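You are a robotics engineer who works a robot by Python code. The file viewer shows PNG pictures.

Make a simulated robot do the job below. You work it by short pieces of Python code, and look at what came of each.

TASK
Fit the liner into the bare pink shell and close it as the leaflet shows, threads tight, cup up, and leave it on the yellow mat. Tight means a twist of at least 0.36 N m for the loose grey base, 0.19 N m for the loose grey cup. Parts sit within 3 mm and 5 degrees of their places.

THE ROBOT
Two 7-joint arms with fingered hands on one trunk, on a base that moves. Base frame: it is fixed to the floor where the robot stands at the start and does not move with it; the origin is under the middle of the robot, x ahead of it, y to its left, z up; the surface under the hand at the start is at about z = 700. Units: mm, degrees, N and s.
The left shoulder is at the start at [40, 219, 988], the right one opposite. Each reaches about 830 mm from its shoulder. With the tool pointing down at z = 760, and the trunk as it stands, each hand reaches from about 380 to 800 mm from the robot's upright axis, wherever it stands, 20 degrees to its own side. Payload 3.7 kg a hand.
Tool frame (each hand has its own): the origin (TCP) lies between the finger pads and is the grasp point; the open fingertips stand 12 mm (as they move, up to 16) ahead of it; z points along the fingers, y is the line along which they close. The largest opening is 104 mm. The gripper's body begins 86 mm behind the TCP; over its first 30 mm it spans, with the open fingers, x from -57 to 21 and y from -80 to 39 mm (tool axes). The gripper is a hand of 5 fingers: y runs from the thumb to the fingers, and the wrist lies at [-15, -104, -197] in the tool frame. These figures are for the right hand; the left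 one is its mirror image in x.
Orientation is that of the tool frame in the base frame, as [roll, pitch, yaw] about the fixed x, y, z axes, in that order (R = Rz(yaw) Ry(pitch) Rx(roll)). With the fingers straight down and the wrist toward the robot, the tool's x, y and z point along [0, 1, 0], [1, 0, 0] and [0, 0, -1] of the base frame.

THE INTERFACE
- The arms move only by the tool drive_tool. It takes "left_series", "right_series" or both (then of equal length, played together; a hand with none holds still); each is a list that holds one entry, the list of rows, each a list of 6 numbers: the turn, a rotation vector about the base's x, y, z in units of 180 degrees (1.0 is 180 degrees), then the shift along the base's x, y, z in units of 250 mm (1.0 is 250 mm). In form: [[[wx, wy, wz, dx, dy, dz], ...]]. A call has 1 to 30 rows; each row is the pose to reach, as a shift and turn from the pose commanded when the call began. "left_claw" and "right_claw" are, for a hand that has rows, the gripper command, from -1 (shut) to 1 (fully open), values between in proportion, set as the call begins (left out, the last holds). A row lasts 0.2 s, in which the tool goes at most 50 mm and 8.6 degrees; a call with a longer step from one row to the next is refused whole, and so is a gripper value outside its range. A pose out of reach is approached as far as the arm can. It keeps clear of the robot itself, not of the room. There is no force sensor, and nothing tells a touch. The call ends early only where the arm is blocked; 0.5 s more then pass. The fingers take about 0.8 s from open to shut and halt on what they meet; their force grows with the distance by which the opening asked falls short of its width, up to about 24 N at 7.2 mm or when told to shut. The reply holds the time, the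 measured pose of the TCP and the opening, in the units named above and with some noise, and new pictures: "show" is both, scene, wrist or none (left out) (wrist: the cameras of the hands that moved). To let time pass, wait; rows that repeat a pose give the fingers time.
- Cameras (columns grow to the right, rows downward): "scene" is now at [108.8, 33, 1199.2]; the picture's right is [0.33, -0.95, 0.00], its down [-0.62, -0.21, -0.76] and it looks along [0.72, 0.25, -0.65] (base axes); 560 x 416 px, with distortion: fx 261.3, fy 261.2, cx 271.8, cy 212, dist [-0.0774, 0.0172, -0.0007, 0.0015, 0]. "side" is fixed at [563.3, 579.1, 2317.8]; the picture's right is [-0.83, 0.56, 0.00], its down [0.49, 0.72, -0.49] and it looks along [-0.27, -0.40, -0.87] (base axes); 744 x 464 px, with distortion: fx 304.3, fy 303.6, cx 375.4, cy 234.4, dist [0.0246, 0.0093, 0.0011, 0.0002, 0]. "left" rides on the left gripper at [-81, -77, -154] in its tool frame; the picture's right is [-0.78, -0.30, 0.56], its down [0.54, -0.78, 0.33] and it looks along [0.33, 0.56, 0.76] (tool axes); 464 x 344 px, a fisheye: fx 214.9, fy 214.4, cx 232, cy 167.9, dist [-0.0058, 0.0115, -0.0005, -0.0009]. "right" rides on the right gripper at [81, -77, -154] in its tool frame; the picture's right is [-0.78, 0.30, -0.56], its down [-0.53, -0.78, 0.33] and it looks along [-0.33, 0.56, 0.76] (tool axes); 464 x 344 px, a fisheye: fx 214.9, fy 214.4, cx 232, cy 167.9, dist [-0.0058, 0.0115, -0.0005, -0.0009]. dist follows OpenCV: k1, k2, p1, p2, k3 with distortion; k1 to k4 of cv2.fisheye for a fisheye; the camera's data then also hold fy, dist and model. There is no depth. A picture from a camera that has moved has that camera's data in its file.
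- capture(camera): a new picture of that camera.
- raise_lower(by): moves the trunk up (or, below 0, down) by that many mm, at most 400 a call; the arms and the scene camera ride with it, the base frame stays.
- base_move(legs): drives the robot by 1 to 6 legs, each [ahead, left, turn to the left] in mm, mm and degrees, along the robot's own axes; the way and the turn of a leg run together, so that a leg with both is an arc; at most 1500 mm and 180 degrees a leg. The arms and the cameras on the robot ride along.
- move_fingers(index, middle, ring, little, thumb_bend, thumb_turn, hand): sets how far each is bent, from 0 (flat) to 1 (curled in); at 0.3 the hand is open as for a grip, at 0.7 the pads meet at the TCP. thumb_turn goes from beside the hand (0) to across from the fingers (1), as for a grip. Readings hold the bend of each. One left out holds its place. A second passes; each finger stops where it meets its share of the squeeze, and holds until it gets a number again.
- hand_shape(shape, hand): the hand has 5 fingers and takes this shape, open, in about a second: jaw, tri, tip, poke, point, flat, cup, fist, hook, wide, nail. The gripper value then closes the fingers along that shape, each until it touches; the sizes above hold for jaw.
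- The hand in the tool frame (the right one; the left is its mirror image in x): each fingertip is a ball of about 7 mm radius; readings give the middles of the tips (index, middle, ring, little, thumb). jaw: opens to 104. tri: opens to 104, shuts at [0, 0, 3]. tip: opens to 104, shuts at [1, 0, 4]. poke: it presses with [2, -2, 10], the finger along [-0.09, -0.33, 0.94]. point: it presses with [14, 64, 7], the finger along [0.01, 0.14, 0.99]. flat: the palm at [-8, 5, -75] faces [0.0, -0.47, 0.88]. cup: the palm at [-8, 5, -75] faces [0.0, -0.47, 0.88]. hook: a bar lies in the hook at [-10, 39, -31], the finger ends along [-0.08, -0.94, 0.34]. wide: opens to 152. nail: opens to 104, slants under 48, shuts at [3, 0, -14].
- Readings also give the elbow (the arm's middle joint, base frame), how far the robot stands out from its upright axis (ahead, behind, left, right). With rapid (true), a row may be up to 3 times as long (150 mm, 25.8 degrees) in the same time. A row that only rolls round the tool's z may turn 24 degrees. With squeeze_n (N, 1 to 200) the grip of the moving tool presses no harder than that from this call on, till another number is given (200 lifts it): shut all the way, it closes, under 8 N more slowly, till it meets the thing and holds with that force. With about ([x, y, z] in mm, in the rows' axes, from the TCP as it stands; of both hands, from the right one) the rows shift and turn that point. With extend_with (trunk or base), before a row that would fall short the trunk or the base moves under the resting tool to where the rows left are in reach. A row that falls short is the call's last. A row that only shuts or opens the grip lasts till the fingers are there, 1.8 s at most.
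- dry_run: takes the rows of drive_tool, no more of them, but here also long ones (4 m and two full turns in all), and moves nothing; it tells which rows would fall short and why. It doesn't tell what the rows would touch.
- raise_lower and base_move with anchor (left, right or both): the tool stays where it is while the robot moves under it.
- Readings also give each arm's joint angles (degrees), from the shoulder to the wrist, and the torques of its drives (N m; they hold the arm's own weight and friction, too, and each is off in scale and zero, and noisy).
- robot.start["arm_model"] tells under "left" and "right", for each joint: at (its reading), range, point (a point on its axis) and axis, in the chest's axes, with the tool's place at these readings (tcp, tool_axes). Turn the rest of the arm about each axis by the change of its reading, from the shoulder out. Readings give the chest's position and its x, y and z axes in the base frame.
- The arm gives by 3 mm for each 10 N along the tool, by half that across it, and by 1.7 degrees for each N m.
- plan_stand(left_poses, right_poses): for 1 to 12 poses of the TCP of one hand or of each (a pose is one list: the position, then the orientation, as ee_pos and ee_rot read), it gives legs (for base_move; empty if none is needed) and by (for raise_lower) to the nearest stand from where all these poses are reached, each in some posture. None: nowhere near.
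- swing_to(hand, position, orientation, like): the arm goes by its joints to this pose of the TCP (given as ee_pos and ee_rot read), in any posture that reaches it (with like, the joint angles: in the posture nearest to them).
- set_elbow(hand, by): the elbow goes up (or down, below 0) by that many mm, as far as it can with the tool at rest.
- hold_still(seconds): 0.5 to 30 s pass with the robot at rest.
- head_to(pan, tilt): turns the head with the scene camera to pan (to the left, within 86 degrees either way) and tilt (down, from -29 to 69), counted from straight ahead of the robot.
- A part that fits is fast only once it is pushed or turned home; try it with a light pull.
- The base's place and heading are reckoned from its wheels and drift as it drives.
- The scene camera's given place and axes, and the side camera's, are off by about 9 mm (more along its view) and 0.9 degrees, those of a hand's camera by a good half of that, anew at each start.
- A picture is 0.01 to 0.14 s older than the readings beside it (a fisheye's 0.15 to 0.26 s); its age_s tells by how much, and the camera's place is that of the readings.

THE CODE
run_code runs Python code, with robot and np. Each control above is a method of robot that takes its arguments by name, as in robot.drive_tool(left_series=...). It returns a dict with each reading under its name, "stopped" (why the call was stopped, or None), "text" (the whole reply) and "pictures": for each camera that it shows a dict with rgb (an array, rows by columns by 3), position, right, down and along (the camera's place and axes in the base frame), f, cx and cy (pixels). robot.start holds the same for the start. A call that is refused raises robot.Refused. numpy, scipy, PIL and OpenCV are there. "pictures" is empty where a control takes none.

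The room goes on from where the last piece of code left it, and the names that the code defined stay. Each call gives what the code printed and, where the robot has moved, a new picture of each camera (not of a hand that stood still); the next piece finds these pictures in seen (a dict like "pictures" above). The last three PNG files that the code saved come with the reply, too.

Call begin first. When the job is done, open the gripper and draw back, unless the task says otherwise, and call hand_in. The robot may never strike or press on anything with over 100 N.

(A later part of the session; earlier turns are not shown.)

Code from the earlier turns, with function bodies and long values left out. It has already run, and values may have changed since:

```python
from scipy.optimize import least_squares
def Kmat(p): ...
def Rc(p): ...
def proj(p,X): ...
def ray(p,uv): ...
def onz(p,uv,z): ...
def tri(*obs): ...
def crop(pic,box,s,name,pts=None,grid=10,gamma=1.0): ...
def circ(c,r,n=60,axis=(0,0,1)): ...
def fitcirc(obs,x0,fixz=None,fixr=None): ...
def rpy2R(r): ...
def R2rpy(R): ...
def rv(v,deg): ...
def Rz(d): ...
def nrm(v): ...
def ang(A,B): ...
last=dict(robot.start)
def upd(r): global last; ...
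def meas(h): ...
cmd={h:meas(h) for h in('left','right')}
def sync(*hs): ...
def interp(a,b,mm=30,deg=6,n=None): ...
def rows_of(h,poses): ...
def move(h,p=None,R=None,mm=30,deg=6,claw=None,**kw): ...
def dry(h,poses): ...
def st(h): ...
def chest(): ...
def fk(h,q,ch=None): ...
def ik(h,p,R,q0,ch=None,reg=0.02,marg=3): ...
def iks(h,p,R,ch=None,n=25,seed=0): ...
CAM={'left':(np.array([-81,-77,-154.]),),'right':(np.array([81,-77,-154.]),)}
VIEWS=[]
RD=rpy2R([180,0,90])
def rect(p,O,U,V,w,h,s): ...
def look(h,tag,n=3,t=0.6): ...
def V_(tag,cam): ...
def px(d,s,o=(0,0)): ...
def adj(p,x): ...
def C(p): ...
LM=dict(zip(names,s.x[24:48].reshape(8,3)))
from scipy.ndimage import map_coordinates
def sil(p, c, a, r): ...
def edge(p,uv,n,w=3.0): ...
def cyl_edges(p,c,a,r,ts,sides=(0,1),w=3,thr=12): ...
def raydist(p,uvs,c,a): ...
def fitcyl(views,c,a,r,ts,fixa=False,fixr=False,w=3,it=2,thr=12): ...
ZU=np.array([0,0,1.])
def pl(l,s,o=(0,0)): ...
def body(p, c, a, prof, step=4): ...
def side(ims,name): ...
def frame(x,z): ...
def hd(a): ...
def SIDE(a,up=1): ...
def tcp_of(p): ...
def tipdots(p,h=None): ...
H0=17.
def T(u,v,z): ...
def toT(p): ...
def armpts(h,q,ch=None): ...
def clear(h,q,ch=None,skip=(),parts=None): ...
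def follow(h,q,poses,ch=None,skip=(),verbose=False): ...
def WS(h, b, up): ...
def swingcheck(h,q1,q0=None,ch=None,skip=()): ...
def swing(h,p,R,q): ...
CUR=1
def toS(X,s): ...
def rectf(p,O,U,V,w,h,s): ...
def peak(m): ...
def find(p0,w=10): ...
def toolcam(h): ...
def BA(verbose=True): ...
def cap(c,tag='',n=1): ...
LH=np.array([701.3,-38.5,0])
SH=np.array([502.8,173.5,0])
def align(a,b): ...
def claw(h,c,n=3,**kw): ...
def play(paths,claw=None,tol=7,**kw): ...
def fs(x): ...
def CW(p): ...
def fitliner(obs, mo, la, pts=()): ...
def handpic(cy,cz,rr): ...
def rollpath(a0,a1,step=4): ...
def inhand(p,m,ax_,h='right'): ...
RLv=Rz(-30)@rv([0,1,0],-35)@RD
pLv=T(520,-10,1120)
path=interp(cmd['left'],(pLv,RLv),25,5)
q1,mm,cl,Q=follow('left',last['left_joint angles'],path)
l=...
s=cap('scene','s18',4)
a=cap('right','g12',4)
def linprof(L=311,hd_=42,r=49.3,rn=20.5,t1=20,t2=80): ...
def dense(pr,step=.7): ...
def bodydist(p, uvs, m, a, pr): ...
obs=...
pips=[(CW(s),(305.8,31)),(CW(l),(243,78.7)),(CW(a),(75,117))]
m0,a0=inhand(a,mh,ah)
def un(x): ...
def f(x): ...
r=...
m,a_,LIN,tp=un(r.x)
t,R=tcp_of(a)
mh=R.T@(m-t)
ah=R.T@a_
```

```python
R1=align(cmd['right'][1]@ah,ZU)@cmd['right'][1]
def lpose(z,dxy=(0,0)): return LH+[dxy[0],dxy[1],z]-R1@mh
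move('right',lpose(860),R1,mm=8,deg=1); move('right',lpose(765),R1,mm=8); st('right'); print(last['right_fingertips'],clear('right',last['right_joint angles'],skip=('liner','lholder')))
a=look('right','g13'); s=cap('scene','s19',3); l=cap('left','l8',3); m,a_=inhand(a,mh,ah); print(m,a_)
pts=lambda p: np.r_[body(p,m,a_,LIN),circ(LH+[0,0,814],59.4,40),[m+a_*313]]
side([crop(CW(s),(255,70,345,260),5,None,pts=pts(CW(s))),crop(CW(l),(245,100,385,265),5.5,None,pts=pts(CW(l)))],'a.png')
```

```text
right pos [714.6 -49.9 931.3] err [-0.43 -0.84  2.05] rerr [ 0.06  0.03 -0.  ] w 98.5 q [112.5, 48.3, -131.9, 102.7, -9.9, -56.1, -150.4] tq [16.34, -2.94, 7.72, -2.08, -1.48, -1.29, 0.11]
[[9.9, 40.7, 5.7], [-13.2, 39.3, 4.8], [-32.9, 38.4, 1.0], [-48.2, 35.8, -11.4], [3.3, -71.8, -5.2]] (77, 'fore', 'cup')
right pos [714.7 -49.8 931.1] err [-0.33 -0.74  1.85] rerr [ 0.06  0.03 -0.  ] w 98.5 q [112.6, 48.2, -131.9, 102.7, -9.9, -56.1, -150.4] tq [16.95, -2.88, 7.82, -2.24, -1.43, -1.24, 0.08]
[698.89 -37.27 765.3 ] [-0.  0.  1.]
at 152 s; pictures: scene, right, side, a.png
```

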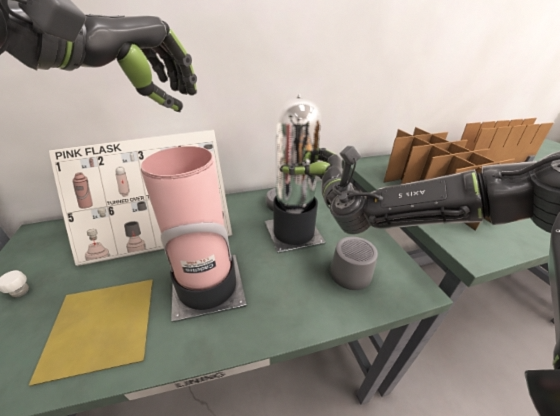

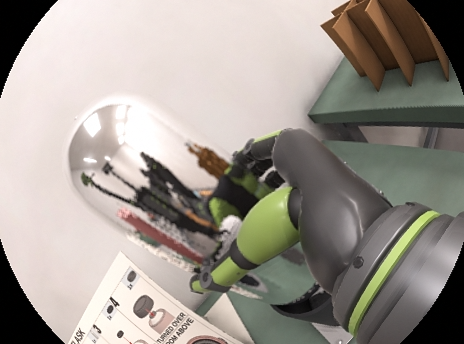

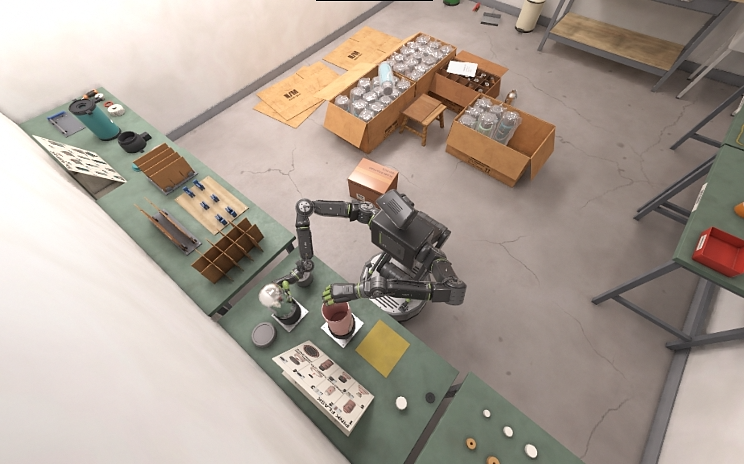

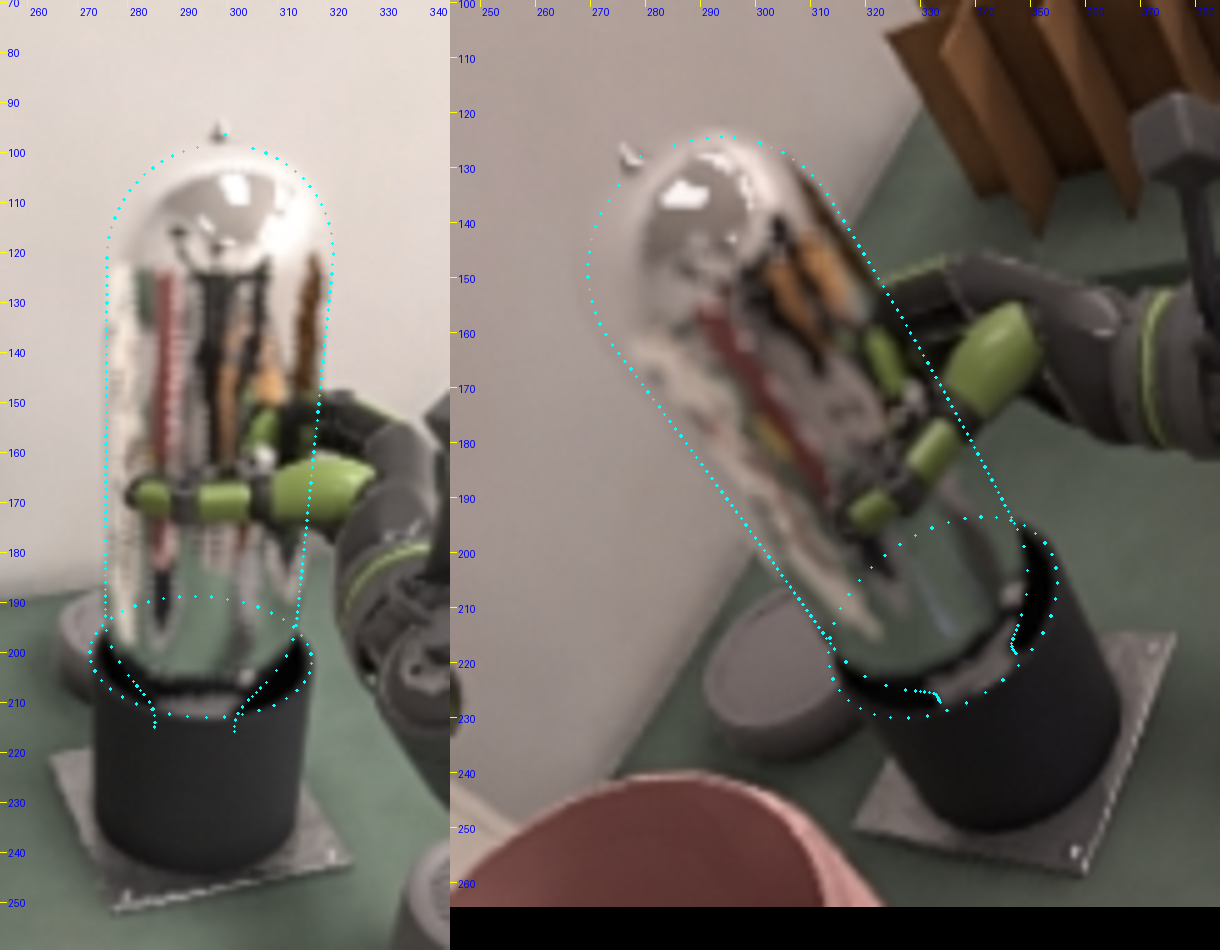

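```python
def force(h,tq0=None):
    q=last[h+'_joint angles']; p,R,pts,axs=fk(h,q); J=np.r_[np.cross(axs,p-pts).T/1000,axs.T]
    d=np.array(last[h+'_joint torques'])-tq0; W=np.diag(1/np.array([.5,.5,.3,.3,.08,.08,.05]))
    A=np.r_[W@J.T,np.diag([.02,.02,.02,1,1,1])]; return -np.linalg.lstsq(A,np.r_[W@d,np.zeros(6)],rcond=None)[0]
def tq(h,n=3):
    o=[]
    for i in range(n): upd(robot.hold_still(seconds=.5)); o.append(last[h+'_joint torques'])
    return np.mean(o,0)
def steps(h,d,n,fmax=8,rows=2,verbose=True,tq0=None,axis=None):
    tq0=np.array(last[h+'_joint torques']) if tq0 is None else tq0; u=-nrm(d) if axis is None else axis
    for i in range(n):
        play({h:interp(cmd[h],(cmd[h][0]+np.array(d,float),cmd[h][1]),n=rows)}); F=force(h,tq0)
        if verbose: print(cmd[h][0].round(1),'err',(meas(h)[0]-cmd[h][0]).round(1),'F',F[:3].round(1),'M',F[3:].round(2),'w',last[h+'_width'])
        if F[:3]@u>fmax: return True
    return False
dxy=T(0,-1.5,0)[:2]
move('right',lpose(735,dxy),R1,mm=5); move('right',lpose(722,dxy),R1,mm=3); st('right'); T0=np.array(last['right_joint torques'])
steps('right',[0,0,-2],10,fmax=4.5,tq0=T0); print(last['right_fingertips'])
```

```text
right pos [714.  -50.6 886.1] err [-1.47 -0.11 -0.15] rerr [ 0.08 -0.01  0.1 ] w 98.5 q [106.0, 47.3, -131.8, 100.5, -15.8, -58.4, -146.0] tq [16.94, -2.25, 7.75, -2.09, -1.49, -1.45, 0.12]
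[715.5 -50.5 884.3] err [-1.5  1.1  0.1] F [ 0.1  0.  -0.2] M [ 0.02 -0.09  0.08] w 98.5
[715.5 -50.5 882.3] err [ 0.7 -0.1  0.6] F [0.6 0.2 0.1] M [-0.01  0.02 -0.  ] w 98.5
[715.5 -50.5 880.3] err [-1.1  0.6  0.5] F [ 3.7  2.9 -0.9] M [ 0.18 -0.29 -0.27] w 98.5
[715.5 -50.5 878.3] err [-1.   0.6 -1.5] F [ 1.9  3.1 -0.8] M [ 0.13 -0.24 -0.56] w 98.5
[715.5 -50.5 876.3] err [-0.7  0.5  0.7] F [ 4.7  4.  -2.8] M [ 0.28 -0.72 -0.49] w 98.5
[715.5 -50.5 874.3] err [-1.7  0.9  1.5] F [ 4.3  2.8 -2.8] M [ 0.38 -0.82 -0.1 ] w 98.5
[715.5 -50.5 872.3] err [-0.6  0.2  1.2] F [ 2.3  2.2 -0.8] M [ 0.1  -0.23 -0.29] w 98.5
[715.5 -50.5 870.3] err [0.3 1.8 2.3] F [1.9 3.3 1.2] M [ 0.13 -0.29 -0.63] w 98.5
[715.5 -50.5 868.3] err [-0.5 -1.   4.4] F [5.  2.7 5.9] M [ 0.14 -0.28 -0.35] w 98.6
[[9.9, 40.7, 5.7], [-11.6, 40.4, 4.8], [-31.8, 38.5, 1.3], [-46.9, 35.8, -10.8], [3.9, -71.9, -4.0]]
at 162 s; pictures: scene, right, side
```

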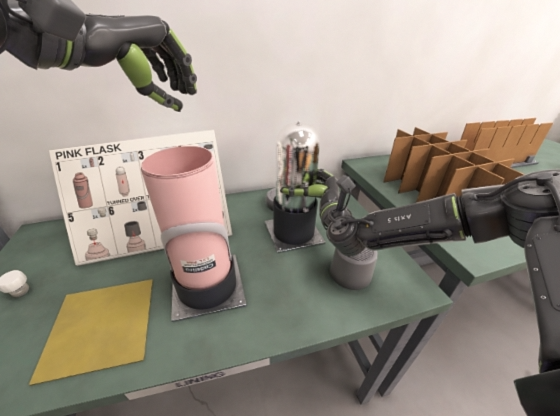

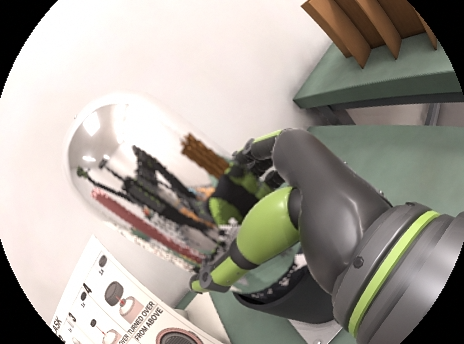

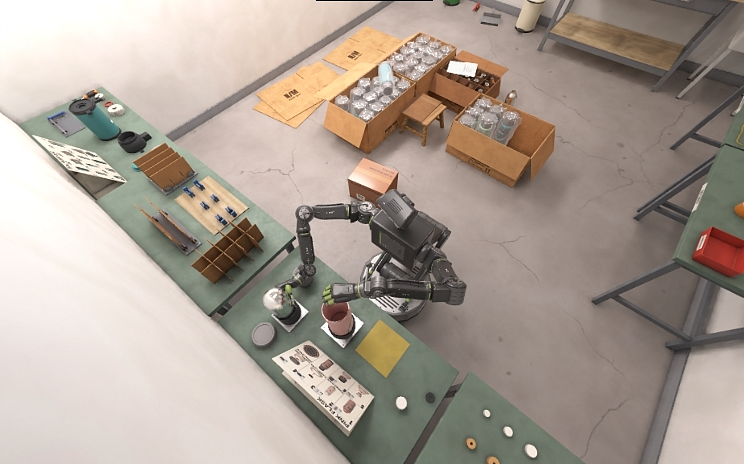

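```python
move('right',cmd['right'][0]+[0,0,1.5],mm=2)
upd(robot.move_fingers(index=.33,middle=.33,ring=.33,little=.3,hand='right')); print(last['right_fingertips'])
claw('right',0.9,n=4); st('right')
move('right',cmd['right'][0]+[0,0,12],mm=6)
move('right',cmd['right'][0]-110*R1[:,2]+[0,0,15],mm=12); st('right'); print(clear('right',last['right_joint angles']))
a=look('right','g14'); s=cap('scene','s20',3); l=cap('left','l9',3); d=cap('side','d20',3)
m=LH+[0,0,709]; a_=ZU
side([crop(CW(s),(255,100,345,260),5,None,pts=pts(CW(s))),crop(CW(l),(255,120,385,265),5.5,None,pts=pts(CW(l))),crop(CW(a),(120,100,300,330),3.5,None,pts=pts(CW(a)))],'a.png')
```

```text
[[8.0, 43.3, 6.7], [-11.4, 53.9, 5.0], [-33.9, 53.5, 0.2], [-50.1, 53.7, -17.5], [4.2, -77.6, -8.2]]
right w 147.8 tips [[5.6, 78.5, -11.1], [-10.8, 78.5, -8.9], [-28.1, 79.7, -12.5], [-45.2, 74.9, -33.3], [-0.5, -84.1, -16.5]] bend [0.18, 0.19, 0.16, 0.03, 0.0, 1.0]
right pos [715.4 -50.4 871.2] err [-0.07  0.09  1.45] rerr [0.01 0.28 0.09] w 147.8 q [103.0, 47.4, -130.4, 99.3, -17.7, -58.4, -145.3] tq [13.73, -1.1, 5.4, -2.06, -0.83, -0.93, -0.17]
right pos [ 644.2 -131.4  901. ] err [0.92 2.01 0.57] rerr [ 0.06  0.05 -0.1 ] w 144.0 q [109.4, 70.7, -130.0, 119.0, -21.8, -55.0, -156.1] tq [10.37, -2.99, 5.95, 0.12, -1.1, -0.58, -0.16]
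(59, 'hand', 'cup')
right pos [ 644.7 -131.2  900.9] err [1.42 2.21 0.47] rerr [ 0.06  0.05 -0.1 ] w 144.0 q [109.3, 70.7, -130.0, 118.9, -21.8, -55.0, -156.0] tq [9.71, -3.58, 6.01, 0.03, -1.0, -0.68, -0.16]
at 170 s; pictures: scene, right, side, a.png
```

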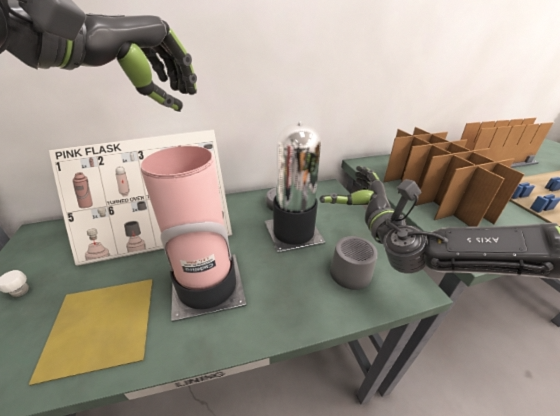

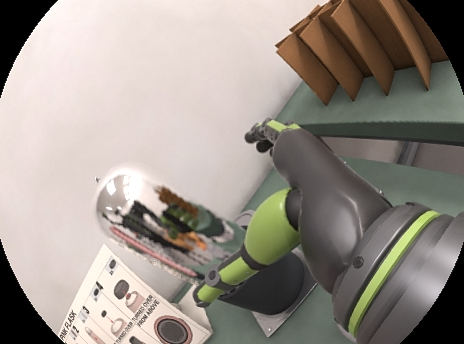

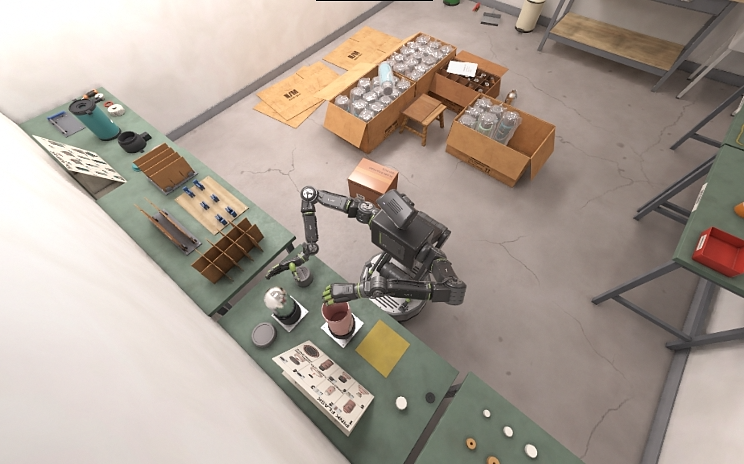

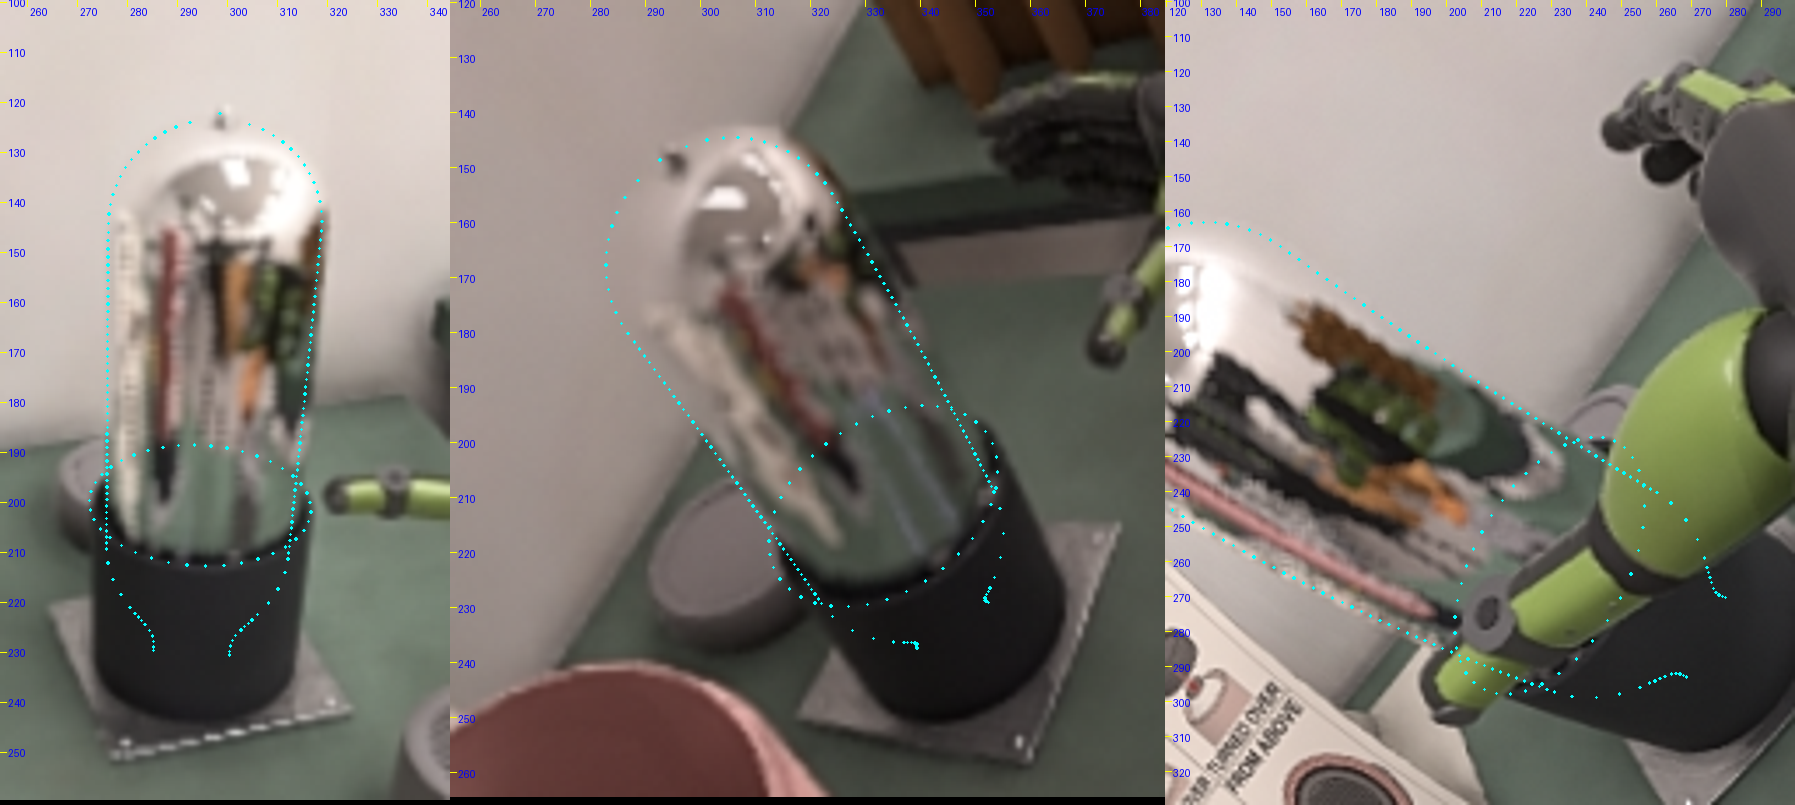

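```python
print(tri((CW(s),(297,123.5)),(CW(l),(295.3,148.5)),(CW(a),(96,179.5))))
Rv=Rz(-10)@RD; pv=SH+Rz(-10)@[77,81,0]+[0,0,1080]
move('left',pv,Rv,mm=20,deg=5); l=look('left','l10',4); crop(l,(240,150,440,330),6,'a.png',gamma=.6)
def TOP(psi): return Rz(H0+psi)@RD
c0,C0=chest()
for up in(150,200,240):
  ch=(c0+[0,0,up],C0)
  for psi in(0,25,50):
    R=TOP(psi); path=interp((LH+[0,0,985],R),(LH+[0,0,1120],R),50); path+=interp(path[-1],(LH*.6+SH*.4+[0,0,1310],R),50); path+=interp(path[-1],(SH+[0,0,1310],R),50); path+=interp(path[-1],(SH+[0,0,1030],R),50)
    res=[]
    for m_,q,e in iks('right',LH+[0,0,985],R,ch,n=8)[:4]:
        q1,mm,cl,Q=follow('right',q,path,ch,skip=('liner','shell'))
        if q1 is not None: res.append((round(mm),q.round(),q1.round()))
    print(up,psi,sorted(res,key=lambda x:-x[0])[:2])
```

```text
(array([ 696.72,  -38.62, 1020.55]), [array([ 1.7, -0.1]), array([-1. ,  0.7]), array([-0.6,  1.4])])
MSG ['left hand out of reach, approached as far as the arm can: row 3 (row 3: joint 2 at its end (1 is at the shoulder); short by 15.0 mm and 5.0 degrees)']
OFF left [-74.3 -71.5  32.3] 31.391995610172007
synced
left pos [ 518.8  168.3 1112. ] err [ 0.4 -0.1 -0.3] rerr [ 0.09 -0.04 -0.1 ] w 15.3 q [-56.6, 146.7, 92.4, 88.1, 96.6, -49.2, 23.7] tq [13.02, 1.11, 6.4, -3.32, -0.27, 1.1, 0.01]
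150 0 [(7, array([  82.,   35.,  -63.,   71., -124.,   77., -149.]), array([  89.,   10.,  -70.,   90., -128.,  100., -111.])), (1, array([  74.,   30.,  -46.,   71., -135.,   84., -155.]), array([  81.,    6.,  -58.,   90., -139.,  107., -118.]))]
150 25 []
150 50 []
200 0 [(6, array([  76.,   35.,  -62.,   72., -127.,   73., -148.]), array([  83.,   11.,  -72.,   92., -133.,   97., -109.])), (5, array([  73.,   34.,  -58.,   72., -130.,   74., -149.]), array([  81.,   10.,  -68.,   92., -136.,   99., -111.]))]
200 25 []
200 50 []
240 0 [(11, array([  78.,   37.,  -74.,   72., -123.,   64., -143.]), array([  86.,   13.,  -83.,   93., -129.,   88., -103.])), (6, array([  71.,   35.,  -61.,   72., -130.,   69., -147.]), array([  78.,   12.,  -73.,   93., -137.,   95., -109.]))]
240 25 []
240 50 []
at 171 s; pictures: scene, left, side, a.png
```

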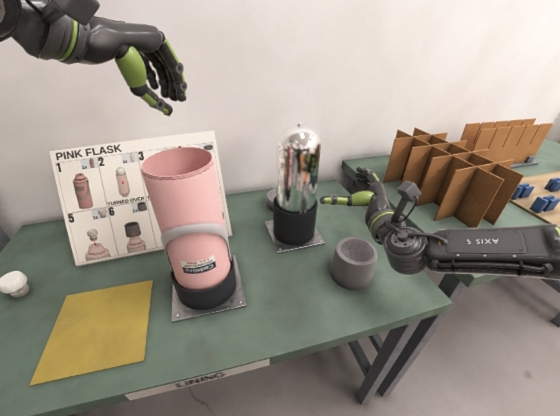

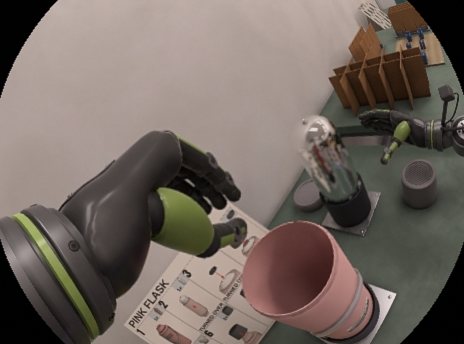

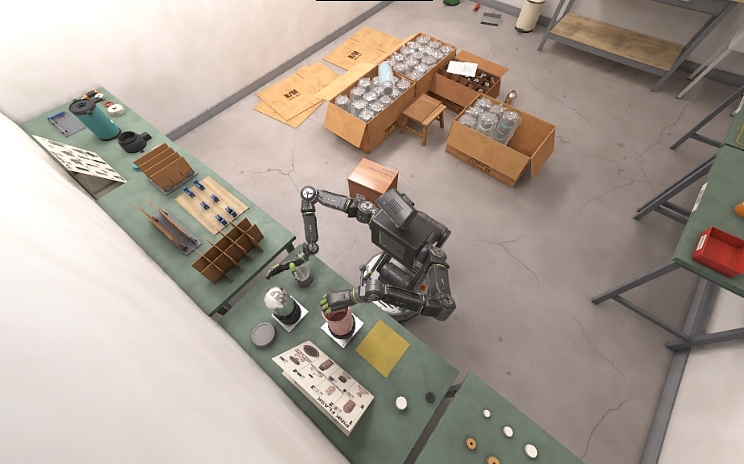

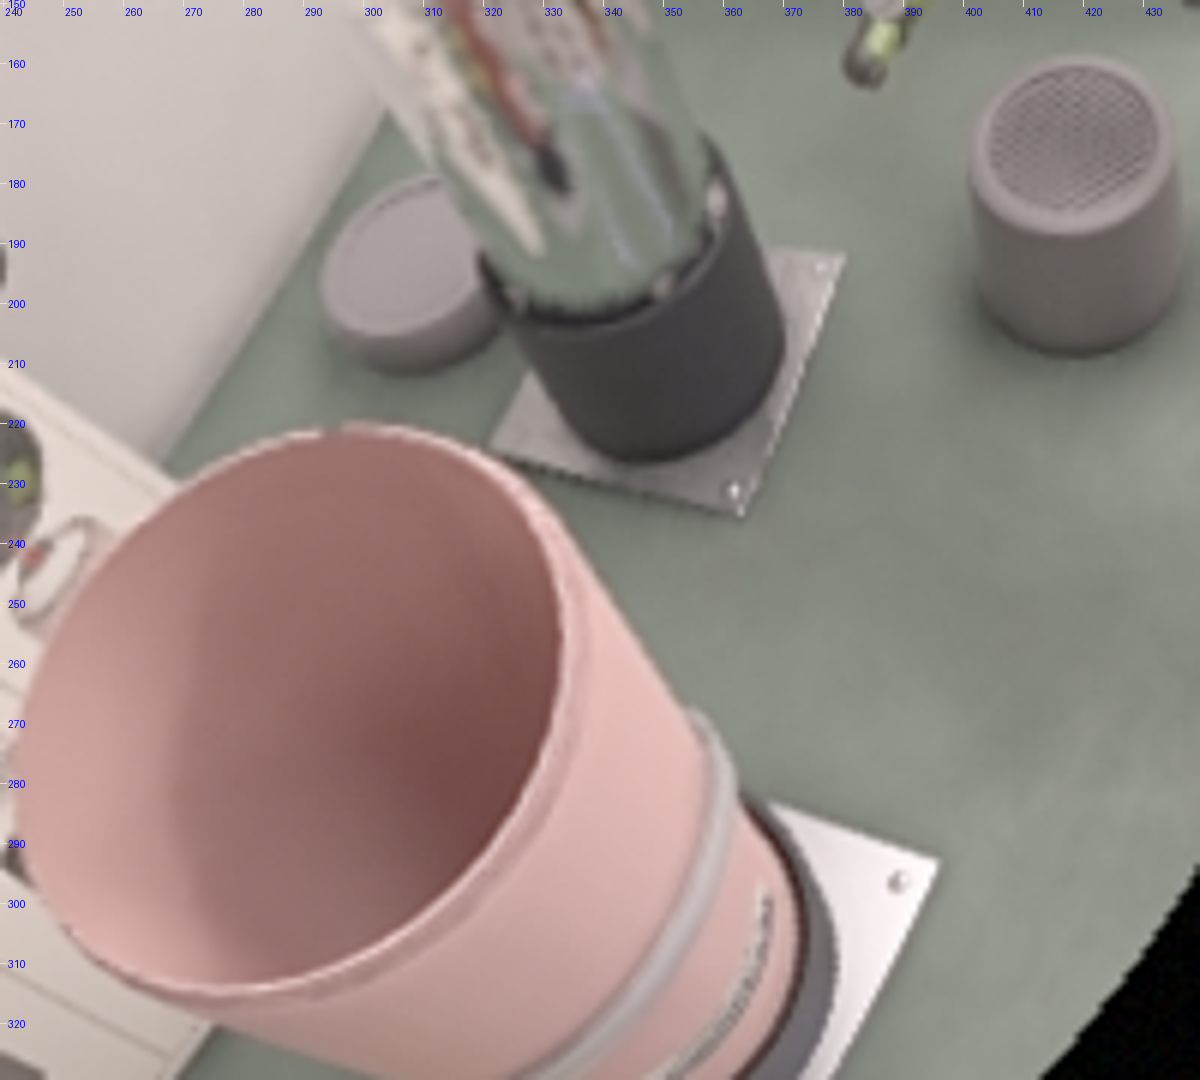

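```python
move('left',T(500,60,1150),Rz(-30)@rv([0,1,0],-35)@RD); move('left',T(480,330,1130),Rz(-30)@rv([0,1,0],-25)@RD); st('left'); print(last['left_elbow'])
ch=(c0+[0,0,230],C0)
for psi in(-25,0,25):
    R=TOP(psi); path=interp((LH+[0,0,985],R),(LH+[0,0,1120],R),50); path+=interp(path[-1],(LH*.6+SH*.4+[0,0,1310],R),50); path+=interp(path[-1],(SH+[0,0,1310],R),50); path+=interp(path[-1],(SH+[0,0,1030],R),50)
    print(psi)
    for q0 in([80,37,-74,72,-123,64,-143],[80,37,-74,72,57,-64,37],[110,45,-110,72,80,-50,40]):
        q,e,_=ik('right',LH+[0,0,985],R,q0,ch); q1,mm,cl,Q=follow('right',q,path,ch,skip=('liner','shell'))
        print('  ',round(e,1),q.round(),len(Q),len(path),Q[-1].round(),round(mm))
```

```text
left pos [ 361.5  456.9 1129. ] err [-1.04  0.98 -1.  ] rerr [-0.09  0.05 -0.1 ] w 15.3 q [-47.2, 113.3, 88.2, 76.3, 129.8, -75.4, -26.3] tq [9.55, 7.4, 5.82, -0.88, 0.49, 1.01, 0.04]
[-4.0, 521.2, 1072.2]
-25
   0.1 [  80.   32.  -77.   71. -134.   78. -115.] 18 18 [  89.    5.  -85.   85. -128.  103.  -82.] 1
   0.1 [ 80.  32. -77.  71.  46. -78.  65.] 18 18 [  89.    5.  -85.   85.   52. -103.   98.] 1
   0.1 [ 102.   30. -116.   71.   69.  -61.   76.] 18 18 [ 112.    1. -114.   85.   79.  -80.  109.] 16
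0
   0.3 [  79.   37.  -75.   72. -122.   65. -143.] 18 18 [  88.   13.  -83.   93. -128.   89. -103.] 11
   0.3 [ 79.  37. -75.  72.  58. -65.  37.] 18 18 [ 88.  13. -83.  93.  52. -89.  77.] 11
   0.0 [ 101.   36. -113.   72.   77.  -47.   45.] 18 18 [ 115.    9. -117.   93.   75.  -63.   91.] 28
25
   14.6 [  96.   39. -106.   70.  -90.   43. -169.] 1 18 [  98.   40. -100.   70.  -90.   50. -171.] -1
   0.0 [ 78.  38. -72.  64.  77. -59.  -1.] 18 18 [ 88.  20. -83.  95.  60. -72.  52.] 23
   0.1 [  96.   38. -105.   65.   99.  -44.   -0.] 18 18 [ 113.   16. -116.   95.   77.  -48.   63.] 31
at 176 s; pictures: scene, left, side
```

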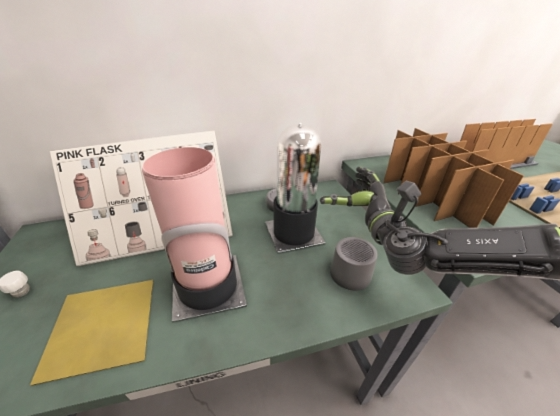

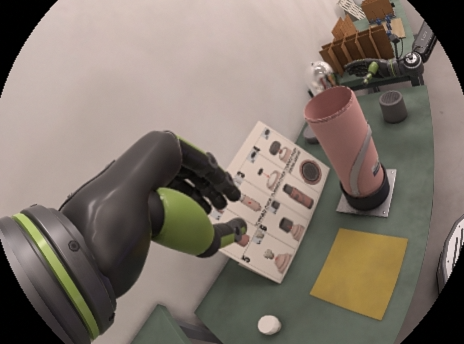

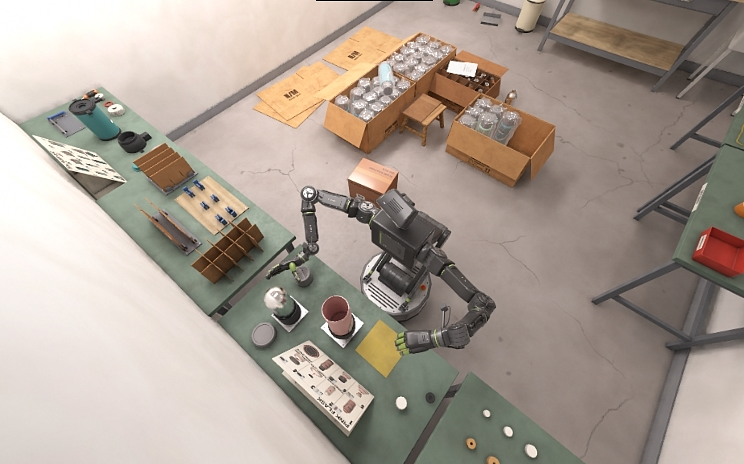

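```python
def lift(by,**kw):
    z0=last['chest position'][2]; r=upd(robot.raise_lower(by=by,**kw)); upd(robot.hold_still(seconds=.5)); dz=last['chest position'][2]-z0
    for h in cmd:
        if kw.get('anchor') not in(h,'both'): cmd[h]=(cmd[h][0]+[0,0,dz],cmd[h][1])
    print('dz',dz,last['trunk travel left (down, up)']); st('left'); st('right')
lift(225)
RT=TOP(10); pa=T(560,-300,1170)
q,e,_=ik('right',pa,RT,[101,45,-113,85,80,-50,35]); print(q,e); swingcheck('right',q)
```

```text
dz 224.30000000000007 [-437.0, 35.0]
left pos [ 363.  458. 1353.] err [ 0.46  2.08 -1.3 ] rerr [-0.17  0.1  -0.1 ] w 15.3 q [-46.8, 113.3, 87.7, 76.1, 130.1, -75.3, -26.4] tq [9.49, 7.97, 5.9, -0.85, 0.47, 0.97, 0.03]
right pos [ 644.3 -132.7 1127.9] err [1.02 0.71 3.17] rerr [ 0.05  0.1  -0.1 ] w 144.0 q [109.1, 70.9, -130.0, 119.0, -22.2, -55.0, -155.9] tq [10.5, -2.81, 6.03, 0.15, -1.0, -0.67, -0.17]
[ 122.46   55.1  -105.21   88.65   93.38  -67.94   23.92] 0.16383208345703218
0.0 [ 578. -316. 1126.] (112, 'fing', 'liner')
0.12 [ 600. -359. 1149.] (123, 'fing', 'liner')
0.25 [ 613. -401. 1162.] (116, 'fing', 'liner')
0.38 [ 615. -434. 1162.] (106, 'fing', 'liner')
0.5 [ 609. -450. 1153.] (107, 'fing', 'liner')
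0.62 [ 598. -443. 1140.] (109, 'fing', 'liner')
0.75 [ 585. -411. 1133.] (94, 'fing', 'liner')
0.88 [ 572. -361. 1142.] (109, 'fing', 'liner')
1.0 [ 560. -300. 1170.] (147, 'fing', 'liner')
at 179 s; pictures: scene, right, left, side
```

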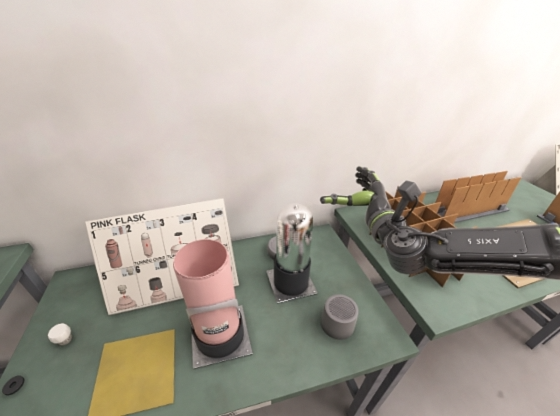

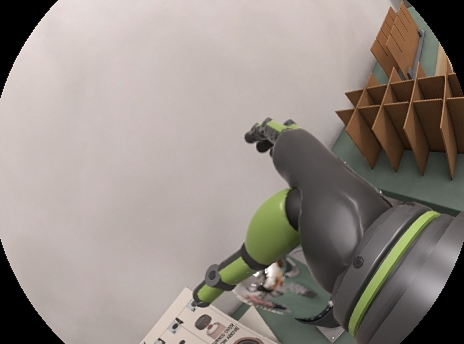

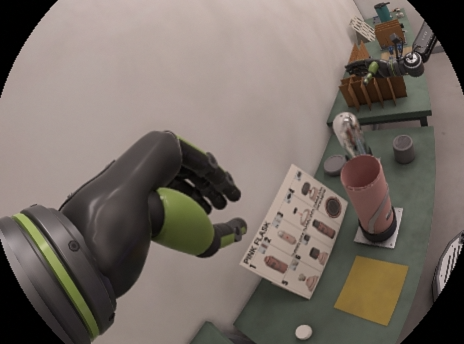

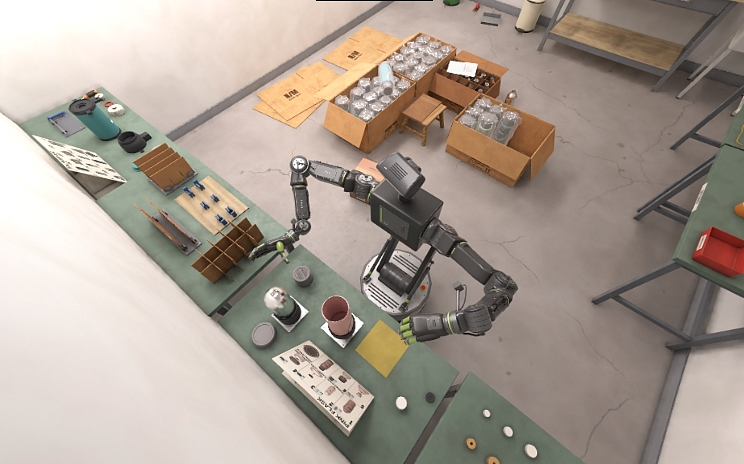

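```python
swing('right',pa,RT,q); upd(robot.hand_shape(shape='tri',hand='right')); print(last['right_fingertips'])
upd(robot.head_to(pan=-8,tilt=42))
a1=look('right','r10',4)
pv=SH+[0,0,1270]-RT@CAM['right'][0]+T(-15,0,0)
move('right',pv+[0,0,30],RT,mm=25); move('right',pv,RT); a2=look('right','r11',4); print(clear('right',last['right_joint angles']))
crop(a1,(0,0,464,344),3,'a.png',grid=20); crop(a2,(20,160,200,344),6,'b.png',gamma=.6)
```

```text
right pos [ 623.2 -123.9 1170.2] err [-0.04 -0.74  0.2 ] rerr [ 0.05 -0.09 -0.1 ] w 144.1 q [118.3, 55.8, -99.6, 88.7, 91.0, -69.9, 23.9] tq [12.94, -3.5, 6.33, -1.23, -0.36, 0.53, -0.08]
[[8.7, 59.1, 2.6], [-9.6, 60.3, 2.9], [-24.7, -6.8, -51.9], [-36.5, -8.2, -53.9], [2.0, -59.9, 0.2]]
right pos [ 623.2 -123.9 1170.2] err [-0.04 -0.74  0.2 ] rerr [ 0.05 -0.09 -0.1 ] w 103.4 q [118.3, 55.8, -99.6, 88.7, 90.9, -69.9, 23.9] tq [13.0, -3.66, 6.14, -1.29, -0.37, 0.51, -0.06]
right pos [ 593.5  134.9 1116.3] err [-0.34  3.    0.3 ] rerr [-0.13  0.04  0.1 ] w 103.4 q [111.2, 20.1, -101.6, 78.5, 81.8, -65.5, 52.2] tq [16.78, 0.07, 5.79, -2.19, -0.6, 0.21, -0.01]
(90, 'fing', 'shell')
at 191 s; pictures: scene, right, side, a.png, b.png
```

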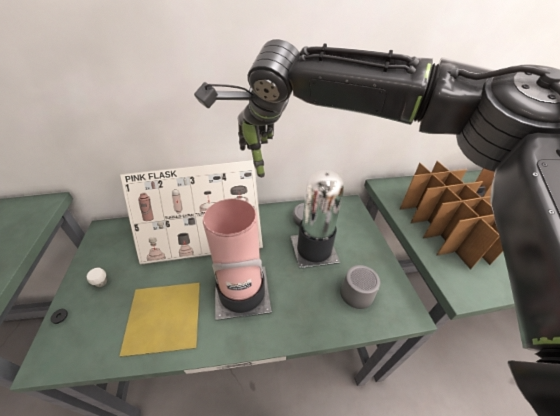

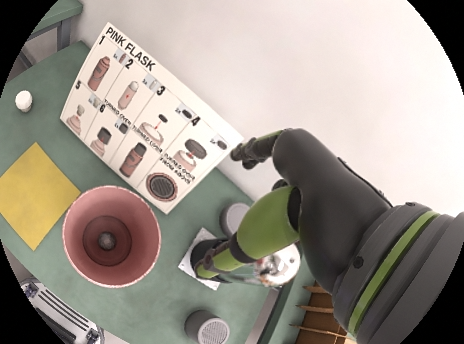

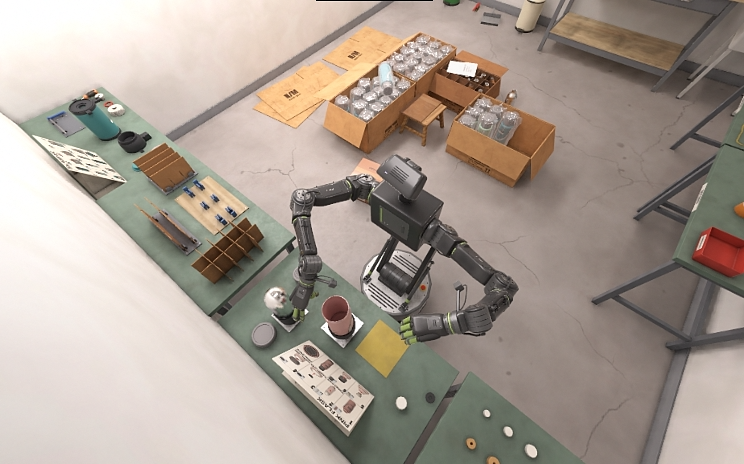

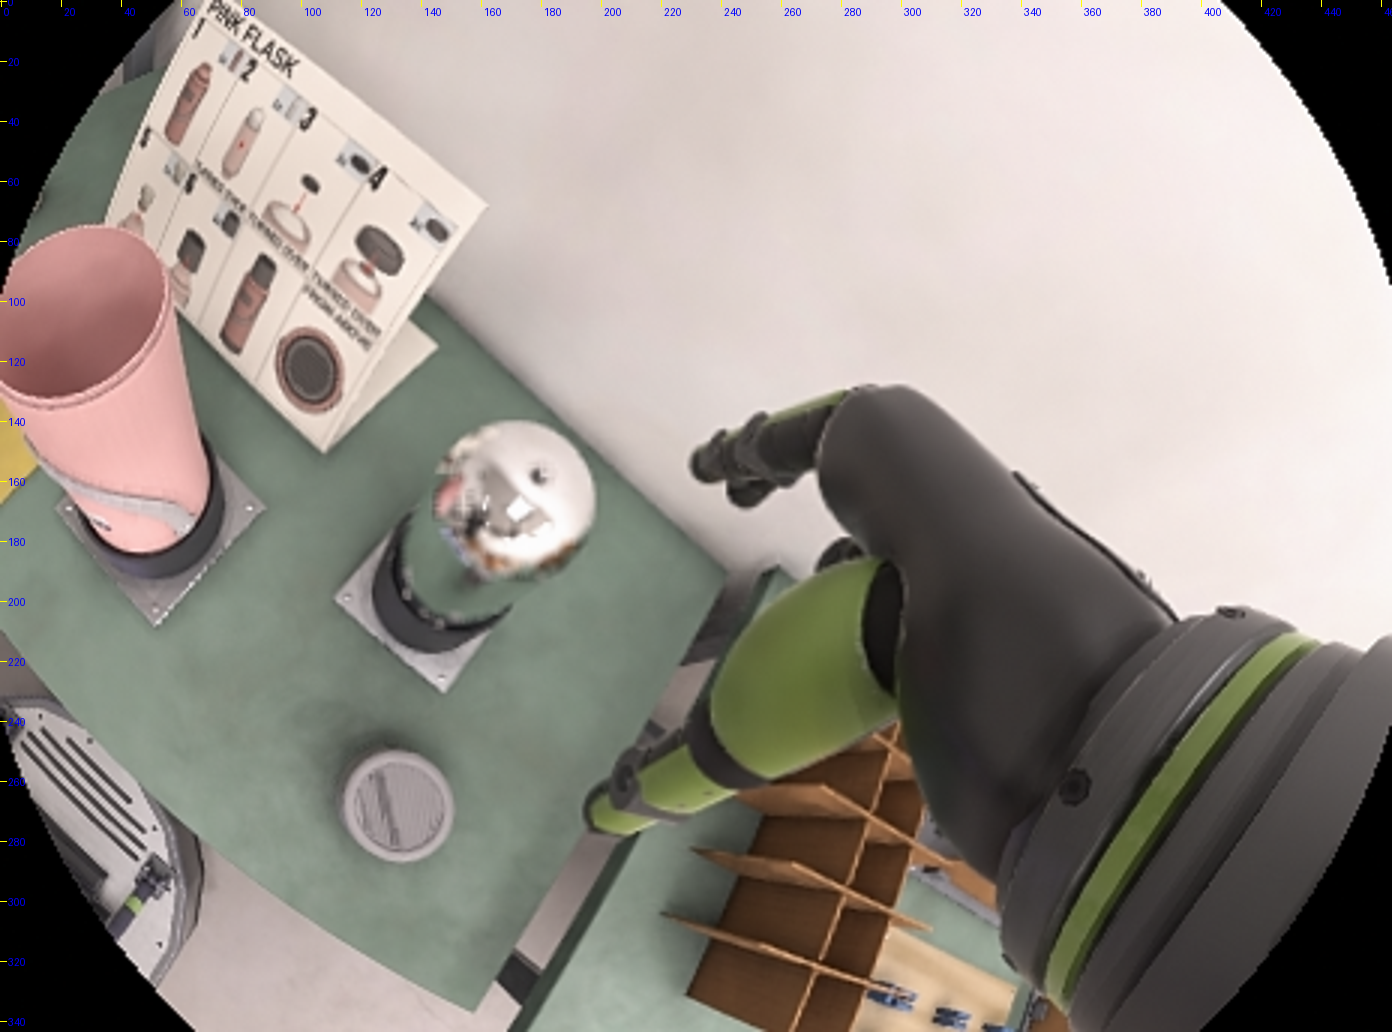

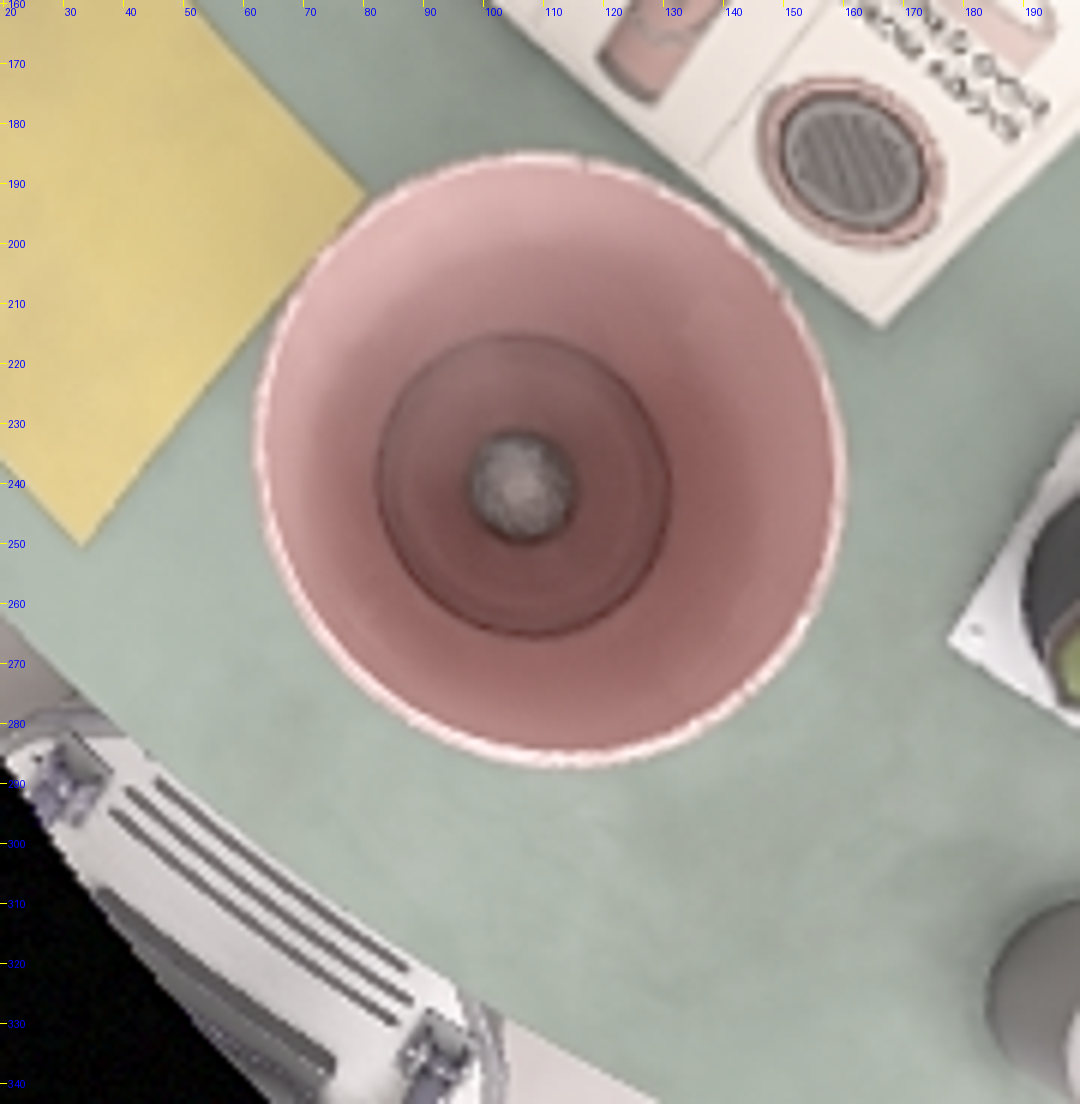

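```python
for p in VIEWS:
    if p['tag'] in('r8','r9','r10','r11','l6','l7','l10','g10','g14','s15','g13') and 'obs' not in p: p['obs']=find(p,10); print(p['tag'],len(p['obs']),end='; ')
BA(False)
def selfloc(p0,verbose=False):
    # refine one view's pose against the landmarks, with a prior for the arm's noise
    o=find(p0,8); p=CW(p0)
    if len(o)<4: return p
    X=toS([LM[k] for k in o],CUR); uv=np.array(list(o.values()))
    s=least_squares(lambda x:np.r_[((proj(adj(p,x),X)-uv)/.15).ravel(),x/np.array([1,1,1,.1,.1,.1])],np.zeros(6),loss='soft_l1',f_scale=2)
    if verbose: print(p0['tag'],len(o),s.x)
    return adj(p,s.x)
def ridge(p,uv,n,w=2.5):
    t=np.arange(-w,w+.01,.1); tt=np.array([-n[1],n[0]]); im=np.asarray(p['rgb'],float).mean(2)
    v=np.mean([map_coordinates(im,[uv[1]+t*n[1]+o*tt[1],uv[0]+t*n[0]+o*tt[0]],order=2,mode='nearest') for o in(-1,0,1)],0)
    g=v[10:-10]-(v[:-20]+v[20:])/2; i=g.argmax()
    return (uv+n*t[10+i],g[i]) if 0<i<len(g)-1 else (None,0)
def circ_edges(p,c,r,fn=edge,w=3,thr=8,n=48,axis=ZU,arc=None):
    X=circ(c,r,n,axis); Q=proj(p,X); out=[]
    for i in range(n):
        if arc is not None and not arc(X[i]): continue
        d=Q[(i+1)%n]-Q[i-1]; d/=np.linalg.norm(d)
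        if not(3<Q[i,0]<p['rgb'].shape[1]-4 and 3<Q[i,1]<p['rgb'].shape[0]-4): continue
        e,g=fn(p,Q[i],np.array([-d[1],d[0]]),w)
        if e is not None and g>thr: out.append(e)
    return out
def fitc(obs,c,r,fixz=False,fixr=False):
    D=[(p['position'],np.array([ray(p,e) for e in es])) for p,es in obs if len(es)]
    def f(x):
        cc=c+x[:3]*[1,1,0 if fixz else 1]; rr=r+(0 if fixr else x[3]); o=[]
        for P_,d in D:
            X=P_+d*((cc[2]-P_[2])/d[:,2])[:,None]; v=X-cc; L=np.linalg.norm(v,axis=1); tg=np.cross(ZU,v/L[:,None]); nn=np.cross(tg,d); nn/=np.linalg.norm(nn,axis=1)[:,None]
            o+=list((L-rr)*np.abs((nn*v).sum(1)/L))
        return np.r_[o,x*.01]
    s=least_squares(f,np.zeros(4),loss='cauchy',f_scale=.5); i=0; rep=[]
    for P_,d in D: rep.append((len(d),round(float(np.median(np.abs(s.fun[i:i+len(d)]))),2))); i+=len(d)
    return c+s.x[:3]*[1,1,0 if fixz else 1],r+(0 if fixr else s.x[3]),rep
vs=[selfloc(V_(*k),True) for k in[('r11','right'),('r10','right'),('r1','right'),('start','right'),('l10','left'),('l7','left'),('l6','left'),('l1','left'),('s2','scene')]]
c,r=SH+[0,0,1023],56.
for it in range(2): c,r,rep=fitc([(p,circ_edges(p,c,r,ridge,3.5 if it==0 else 2.5,4)) for p in vs],c,r); print(c,r,rep)
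RIM=c.copy()
print(fitcyl(vs[1:],[c[0],c[1],960],ZU,59.9,np.arange(-50,45,8),w=3,it=2))
p=vs[0]; print('hole',fitc([(p,circ_edges(p,SH+[0,0,712],20.,edge,3))],SH+[0,0,712],20.,fixz=True))
pip,e=tri((vs[1],(179.7,157.7)),(vs[4],(305,123.5)),(CW(V_('g14','right')),(96,179.5)),(selfloc(V_('s20','scene')),(297,123.5))); print(pip,e)
side([crop(vs[1],(140,130,210,200),9,None,pts=[pip]),crop(vs[4],(285,105,345,175),9,None,pts=[pip])],'a.png')
```

```text
r8 3; r9 3; s15 17; g10 7; l6 16; l7 7; g13 2; g14 6; l10 9; r10 20; r11 23; left [ 1.98 -0.55 -1.03  0.24 -0.27 -0.3 ] [0.64 0.6  0.66 0.07 0.07 0.06]
right [ 5.29 -0.1  -4.79 -0.09 -0.03  0.42] [0.5  0.56 0.68 0.06 0.06 0.06]
scene [ 0.45  2.01 -9.79 -0.62  0.08  0.41] [1.18 1.65 1.07 0.12 0.1  0.08]
{0: array([0., 0., 0.]), 1: array([ 0.05, -3.07, -0.28])} [-0.62 -0.24 -0.24 -0.28 -2.09 -0.39]
[[455.01 505.79 703.99]
 [512.36 314.86 703.95]
 [321.   257.05 703.77]
 [263.42 448.2  703.93]]
rms 0.06023202233252734 tips [ 0.28 -0.17 -0.01  0.31  0.89  0.57  0.42  0.39  0.13 -0.44  0.52 -0.3   0.1  -0.43 -0.17  0.21  0.02  0.43 -0.78 -0.21 -0.45 -1.75]
r11 23 [-0.88  0.43  0.    0.    0.    0.  ]
r10 20 [-0.06 -0.44 -0.34  0.02  0.    0.04]
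r1 15 [ 0.42  0.08 -0.6   0.07  0.   -0.05]
start 12 [ 0.51 -0.01  0.41  0.02 -0.02  0.04]
l10 9 [ 0.19  0.51 -0.07 -0.04  0.   -0.02]
l7 7 [ 0.06  0.33 -0.23 -0.04 -0.01 -0.  ]
l6 16 [-0.61  0.17  0.53  0.01 -0.08 -0.02]
l1 22 [-0.12 -0.26  0.29 -0.01 -0.   -0.01]
s2 18 [ 0.23 -0.13 -0.16 -0.02  0.   -0.02]
[ 502.45  172.86 1022.58] 56.89977299481542 [(47, 0.37), (36, 0.35), (45, 0.27), (48, 0.23), (44, 0.27), (45, 0.63), (47, 0.35), (20, 0.46), (46, 0.54)]
[ 502.42  172.82 1022.59] 56.885339859526624 [(48, 0.32), (36, 0.28), (47, 0.28), (48, 0.24), (44, 0.32), (44, 0.58), (47, 0.35), (21, 0.44), (48, 0.51)]
(array([502.4 , 173.11, 960.  ]), array([-0., -0.,  1.]), np.float64(60.01448715072948), [(22, 0.19), (23, 0.22), (24, 0.18), (24, 0.19), (18, 0.52), (20, 0.28), (23, 0.42), (21, 0.41)])
hole (array([502.07, 171.32, 712.  ]), np.float64(17.843878064060025), [(46, 0.81)])
[ 698.38  -38.02 1018.7 ] [array([-1.5, -0.8]), array([-1.3, -1.4]), array([1.3, 1.8]), array([1.5, 0.2])]
at 191 s; pictures: a.png
```

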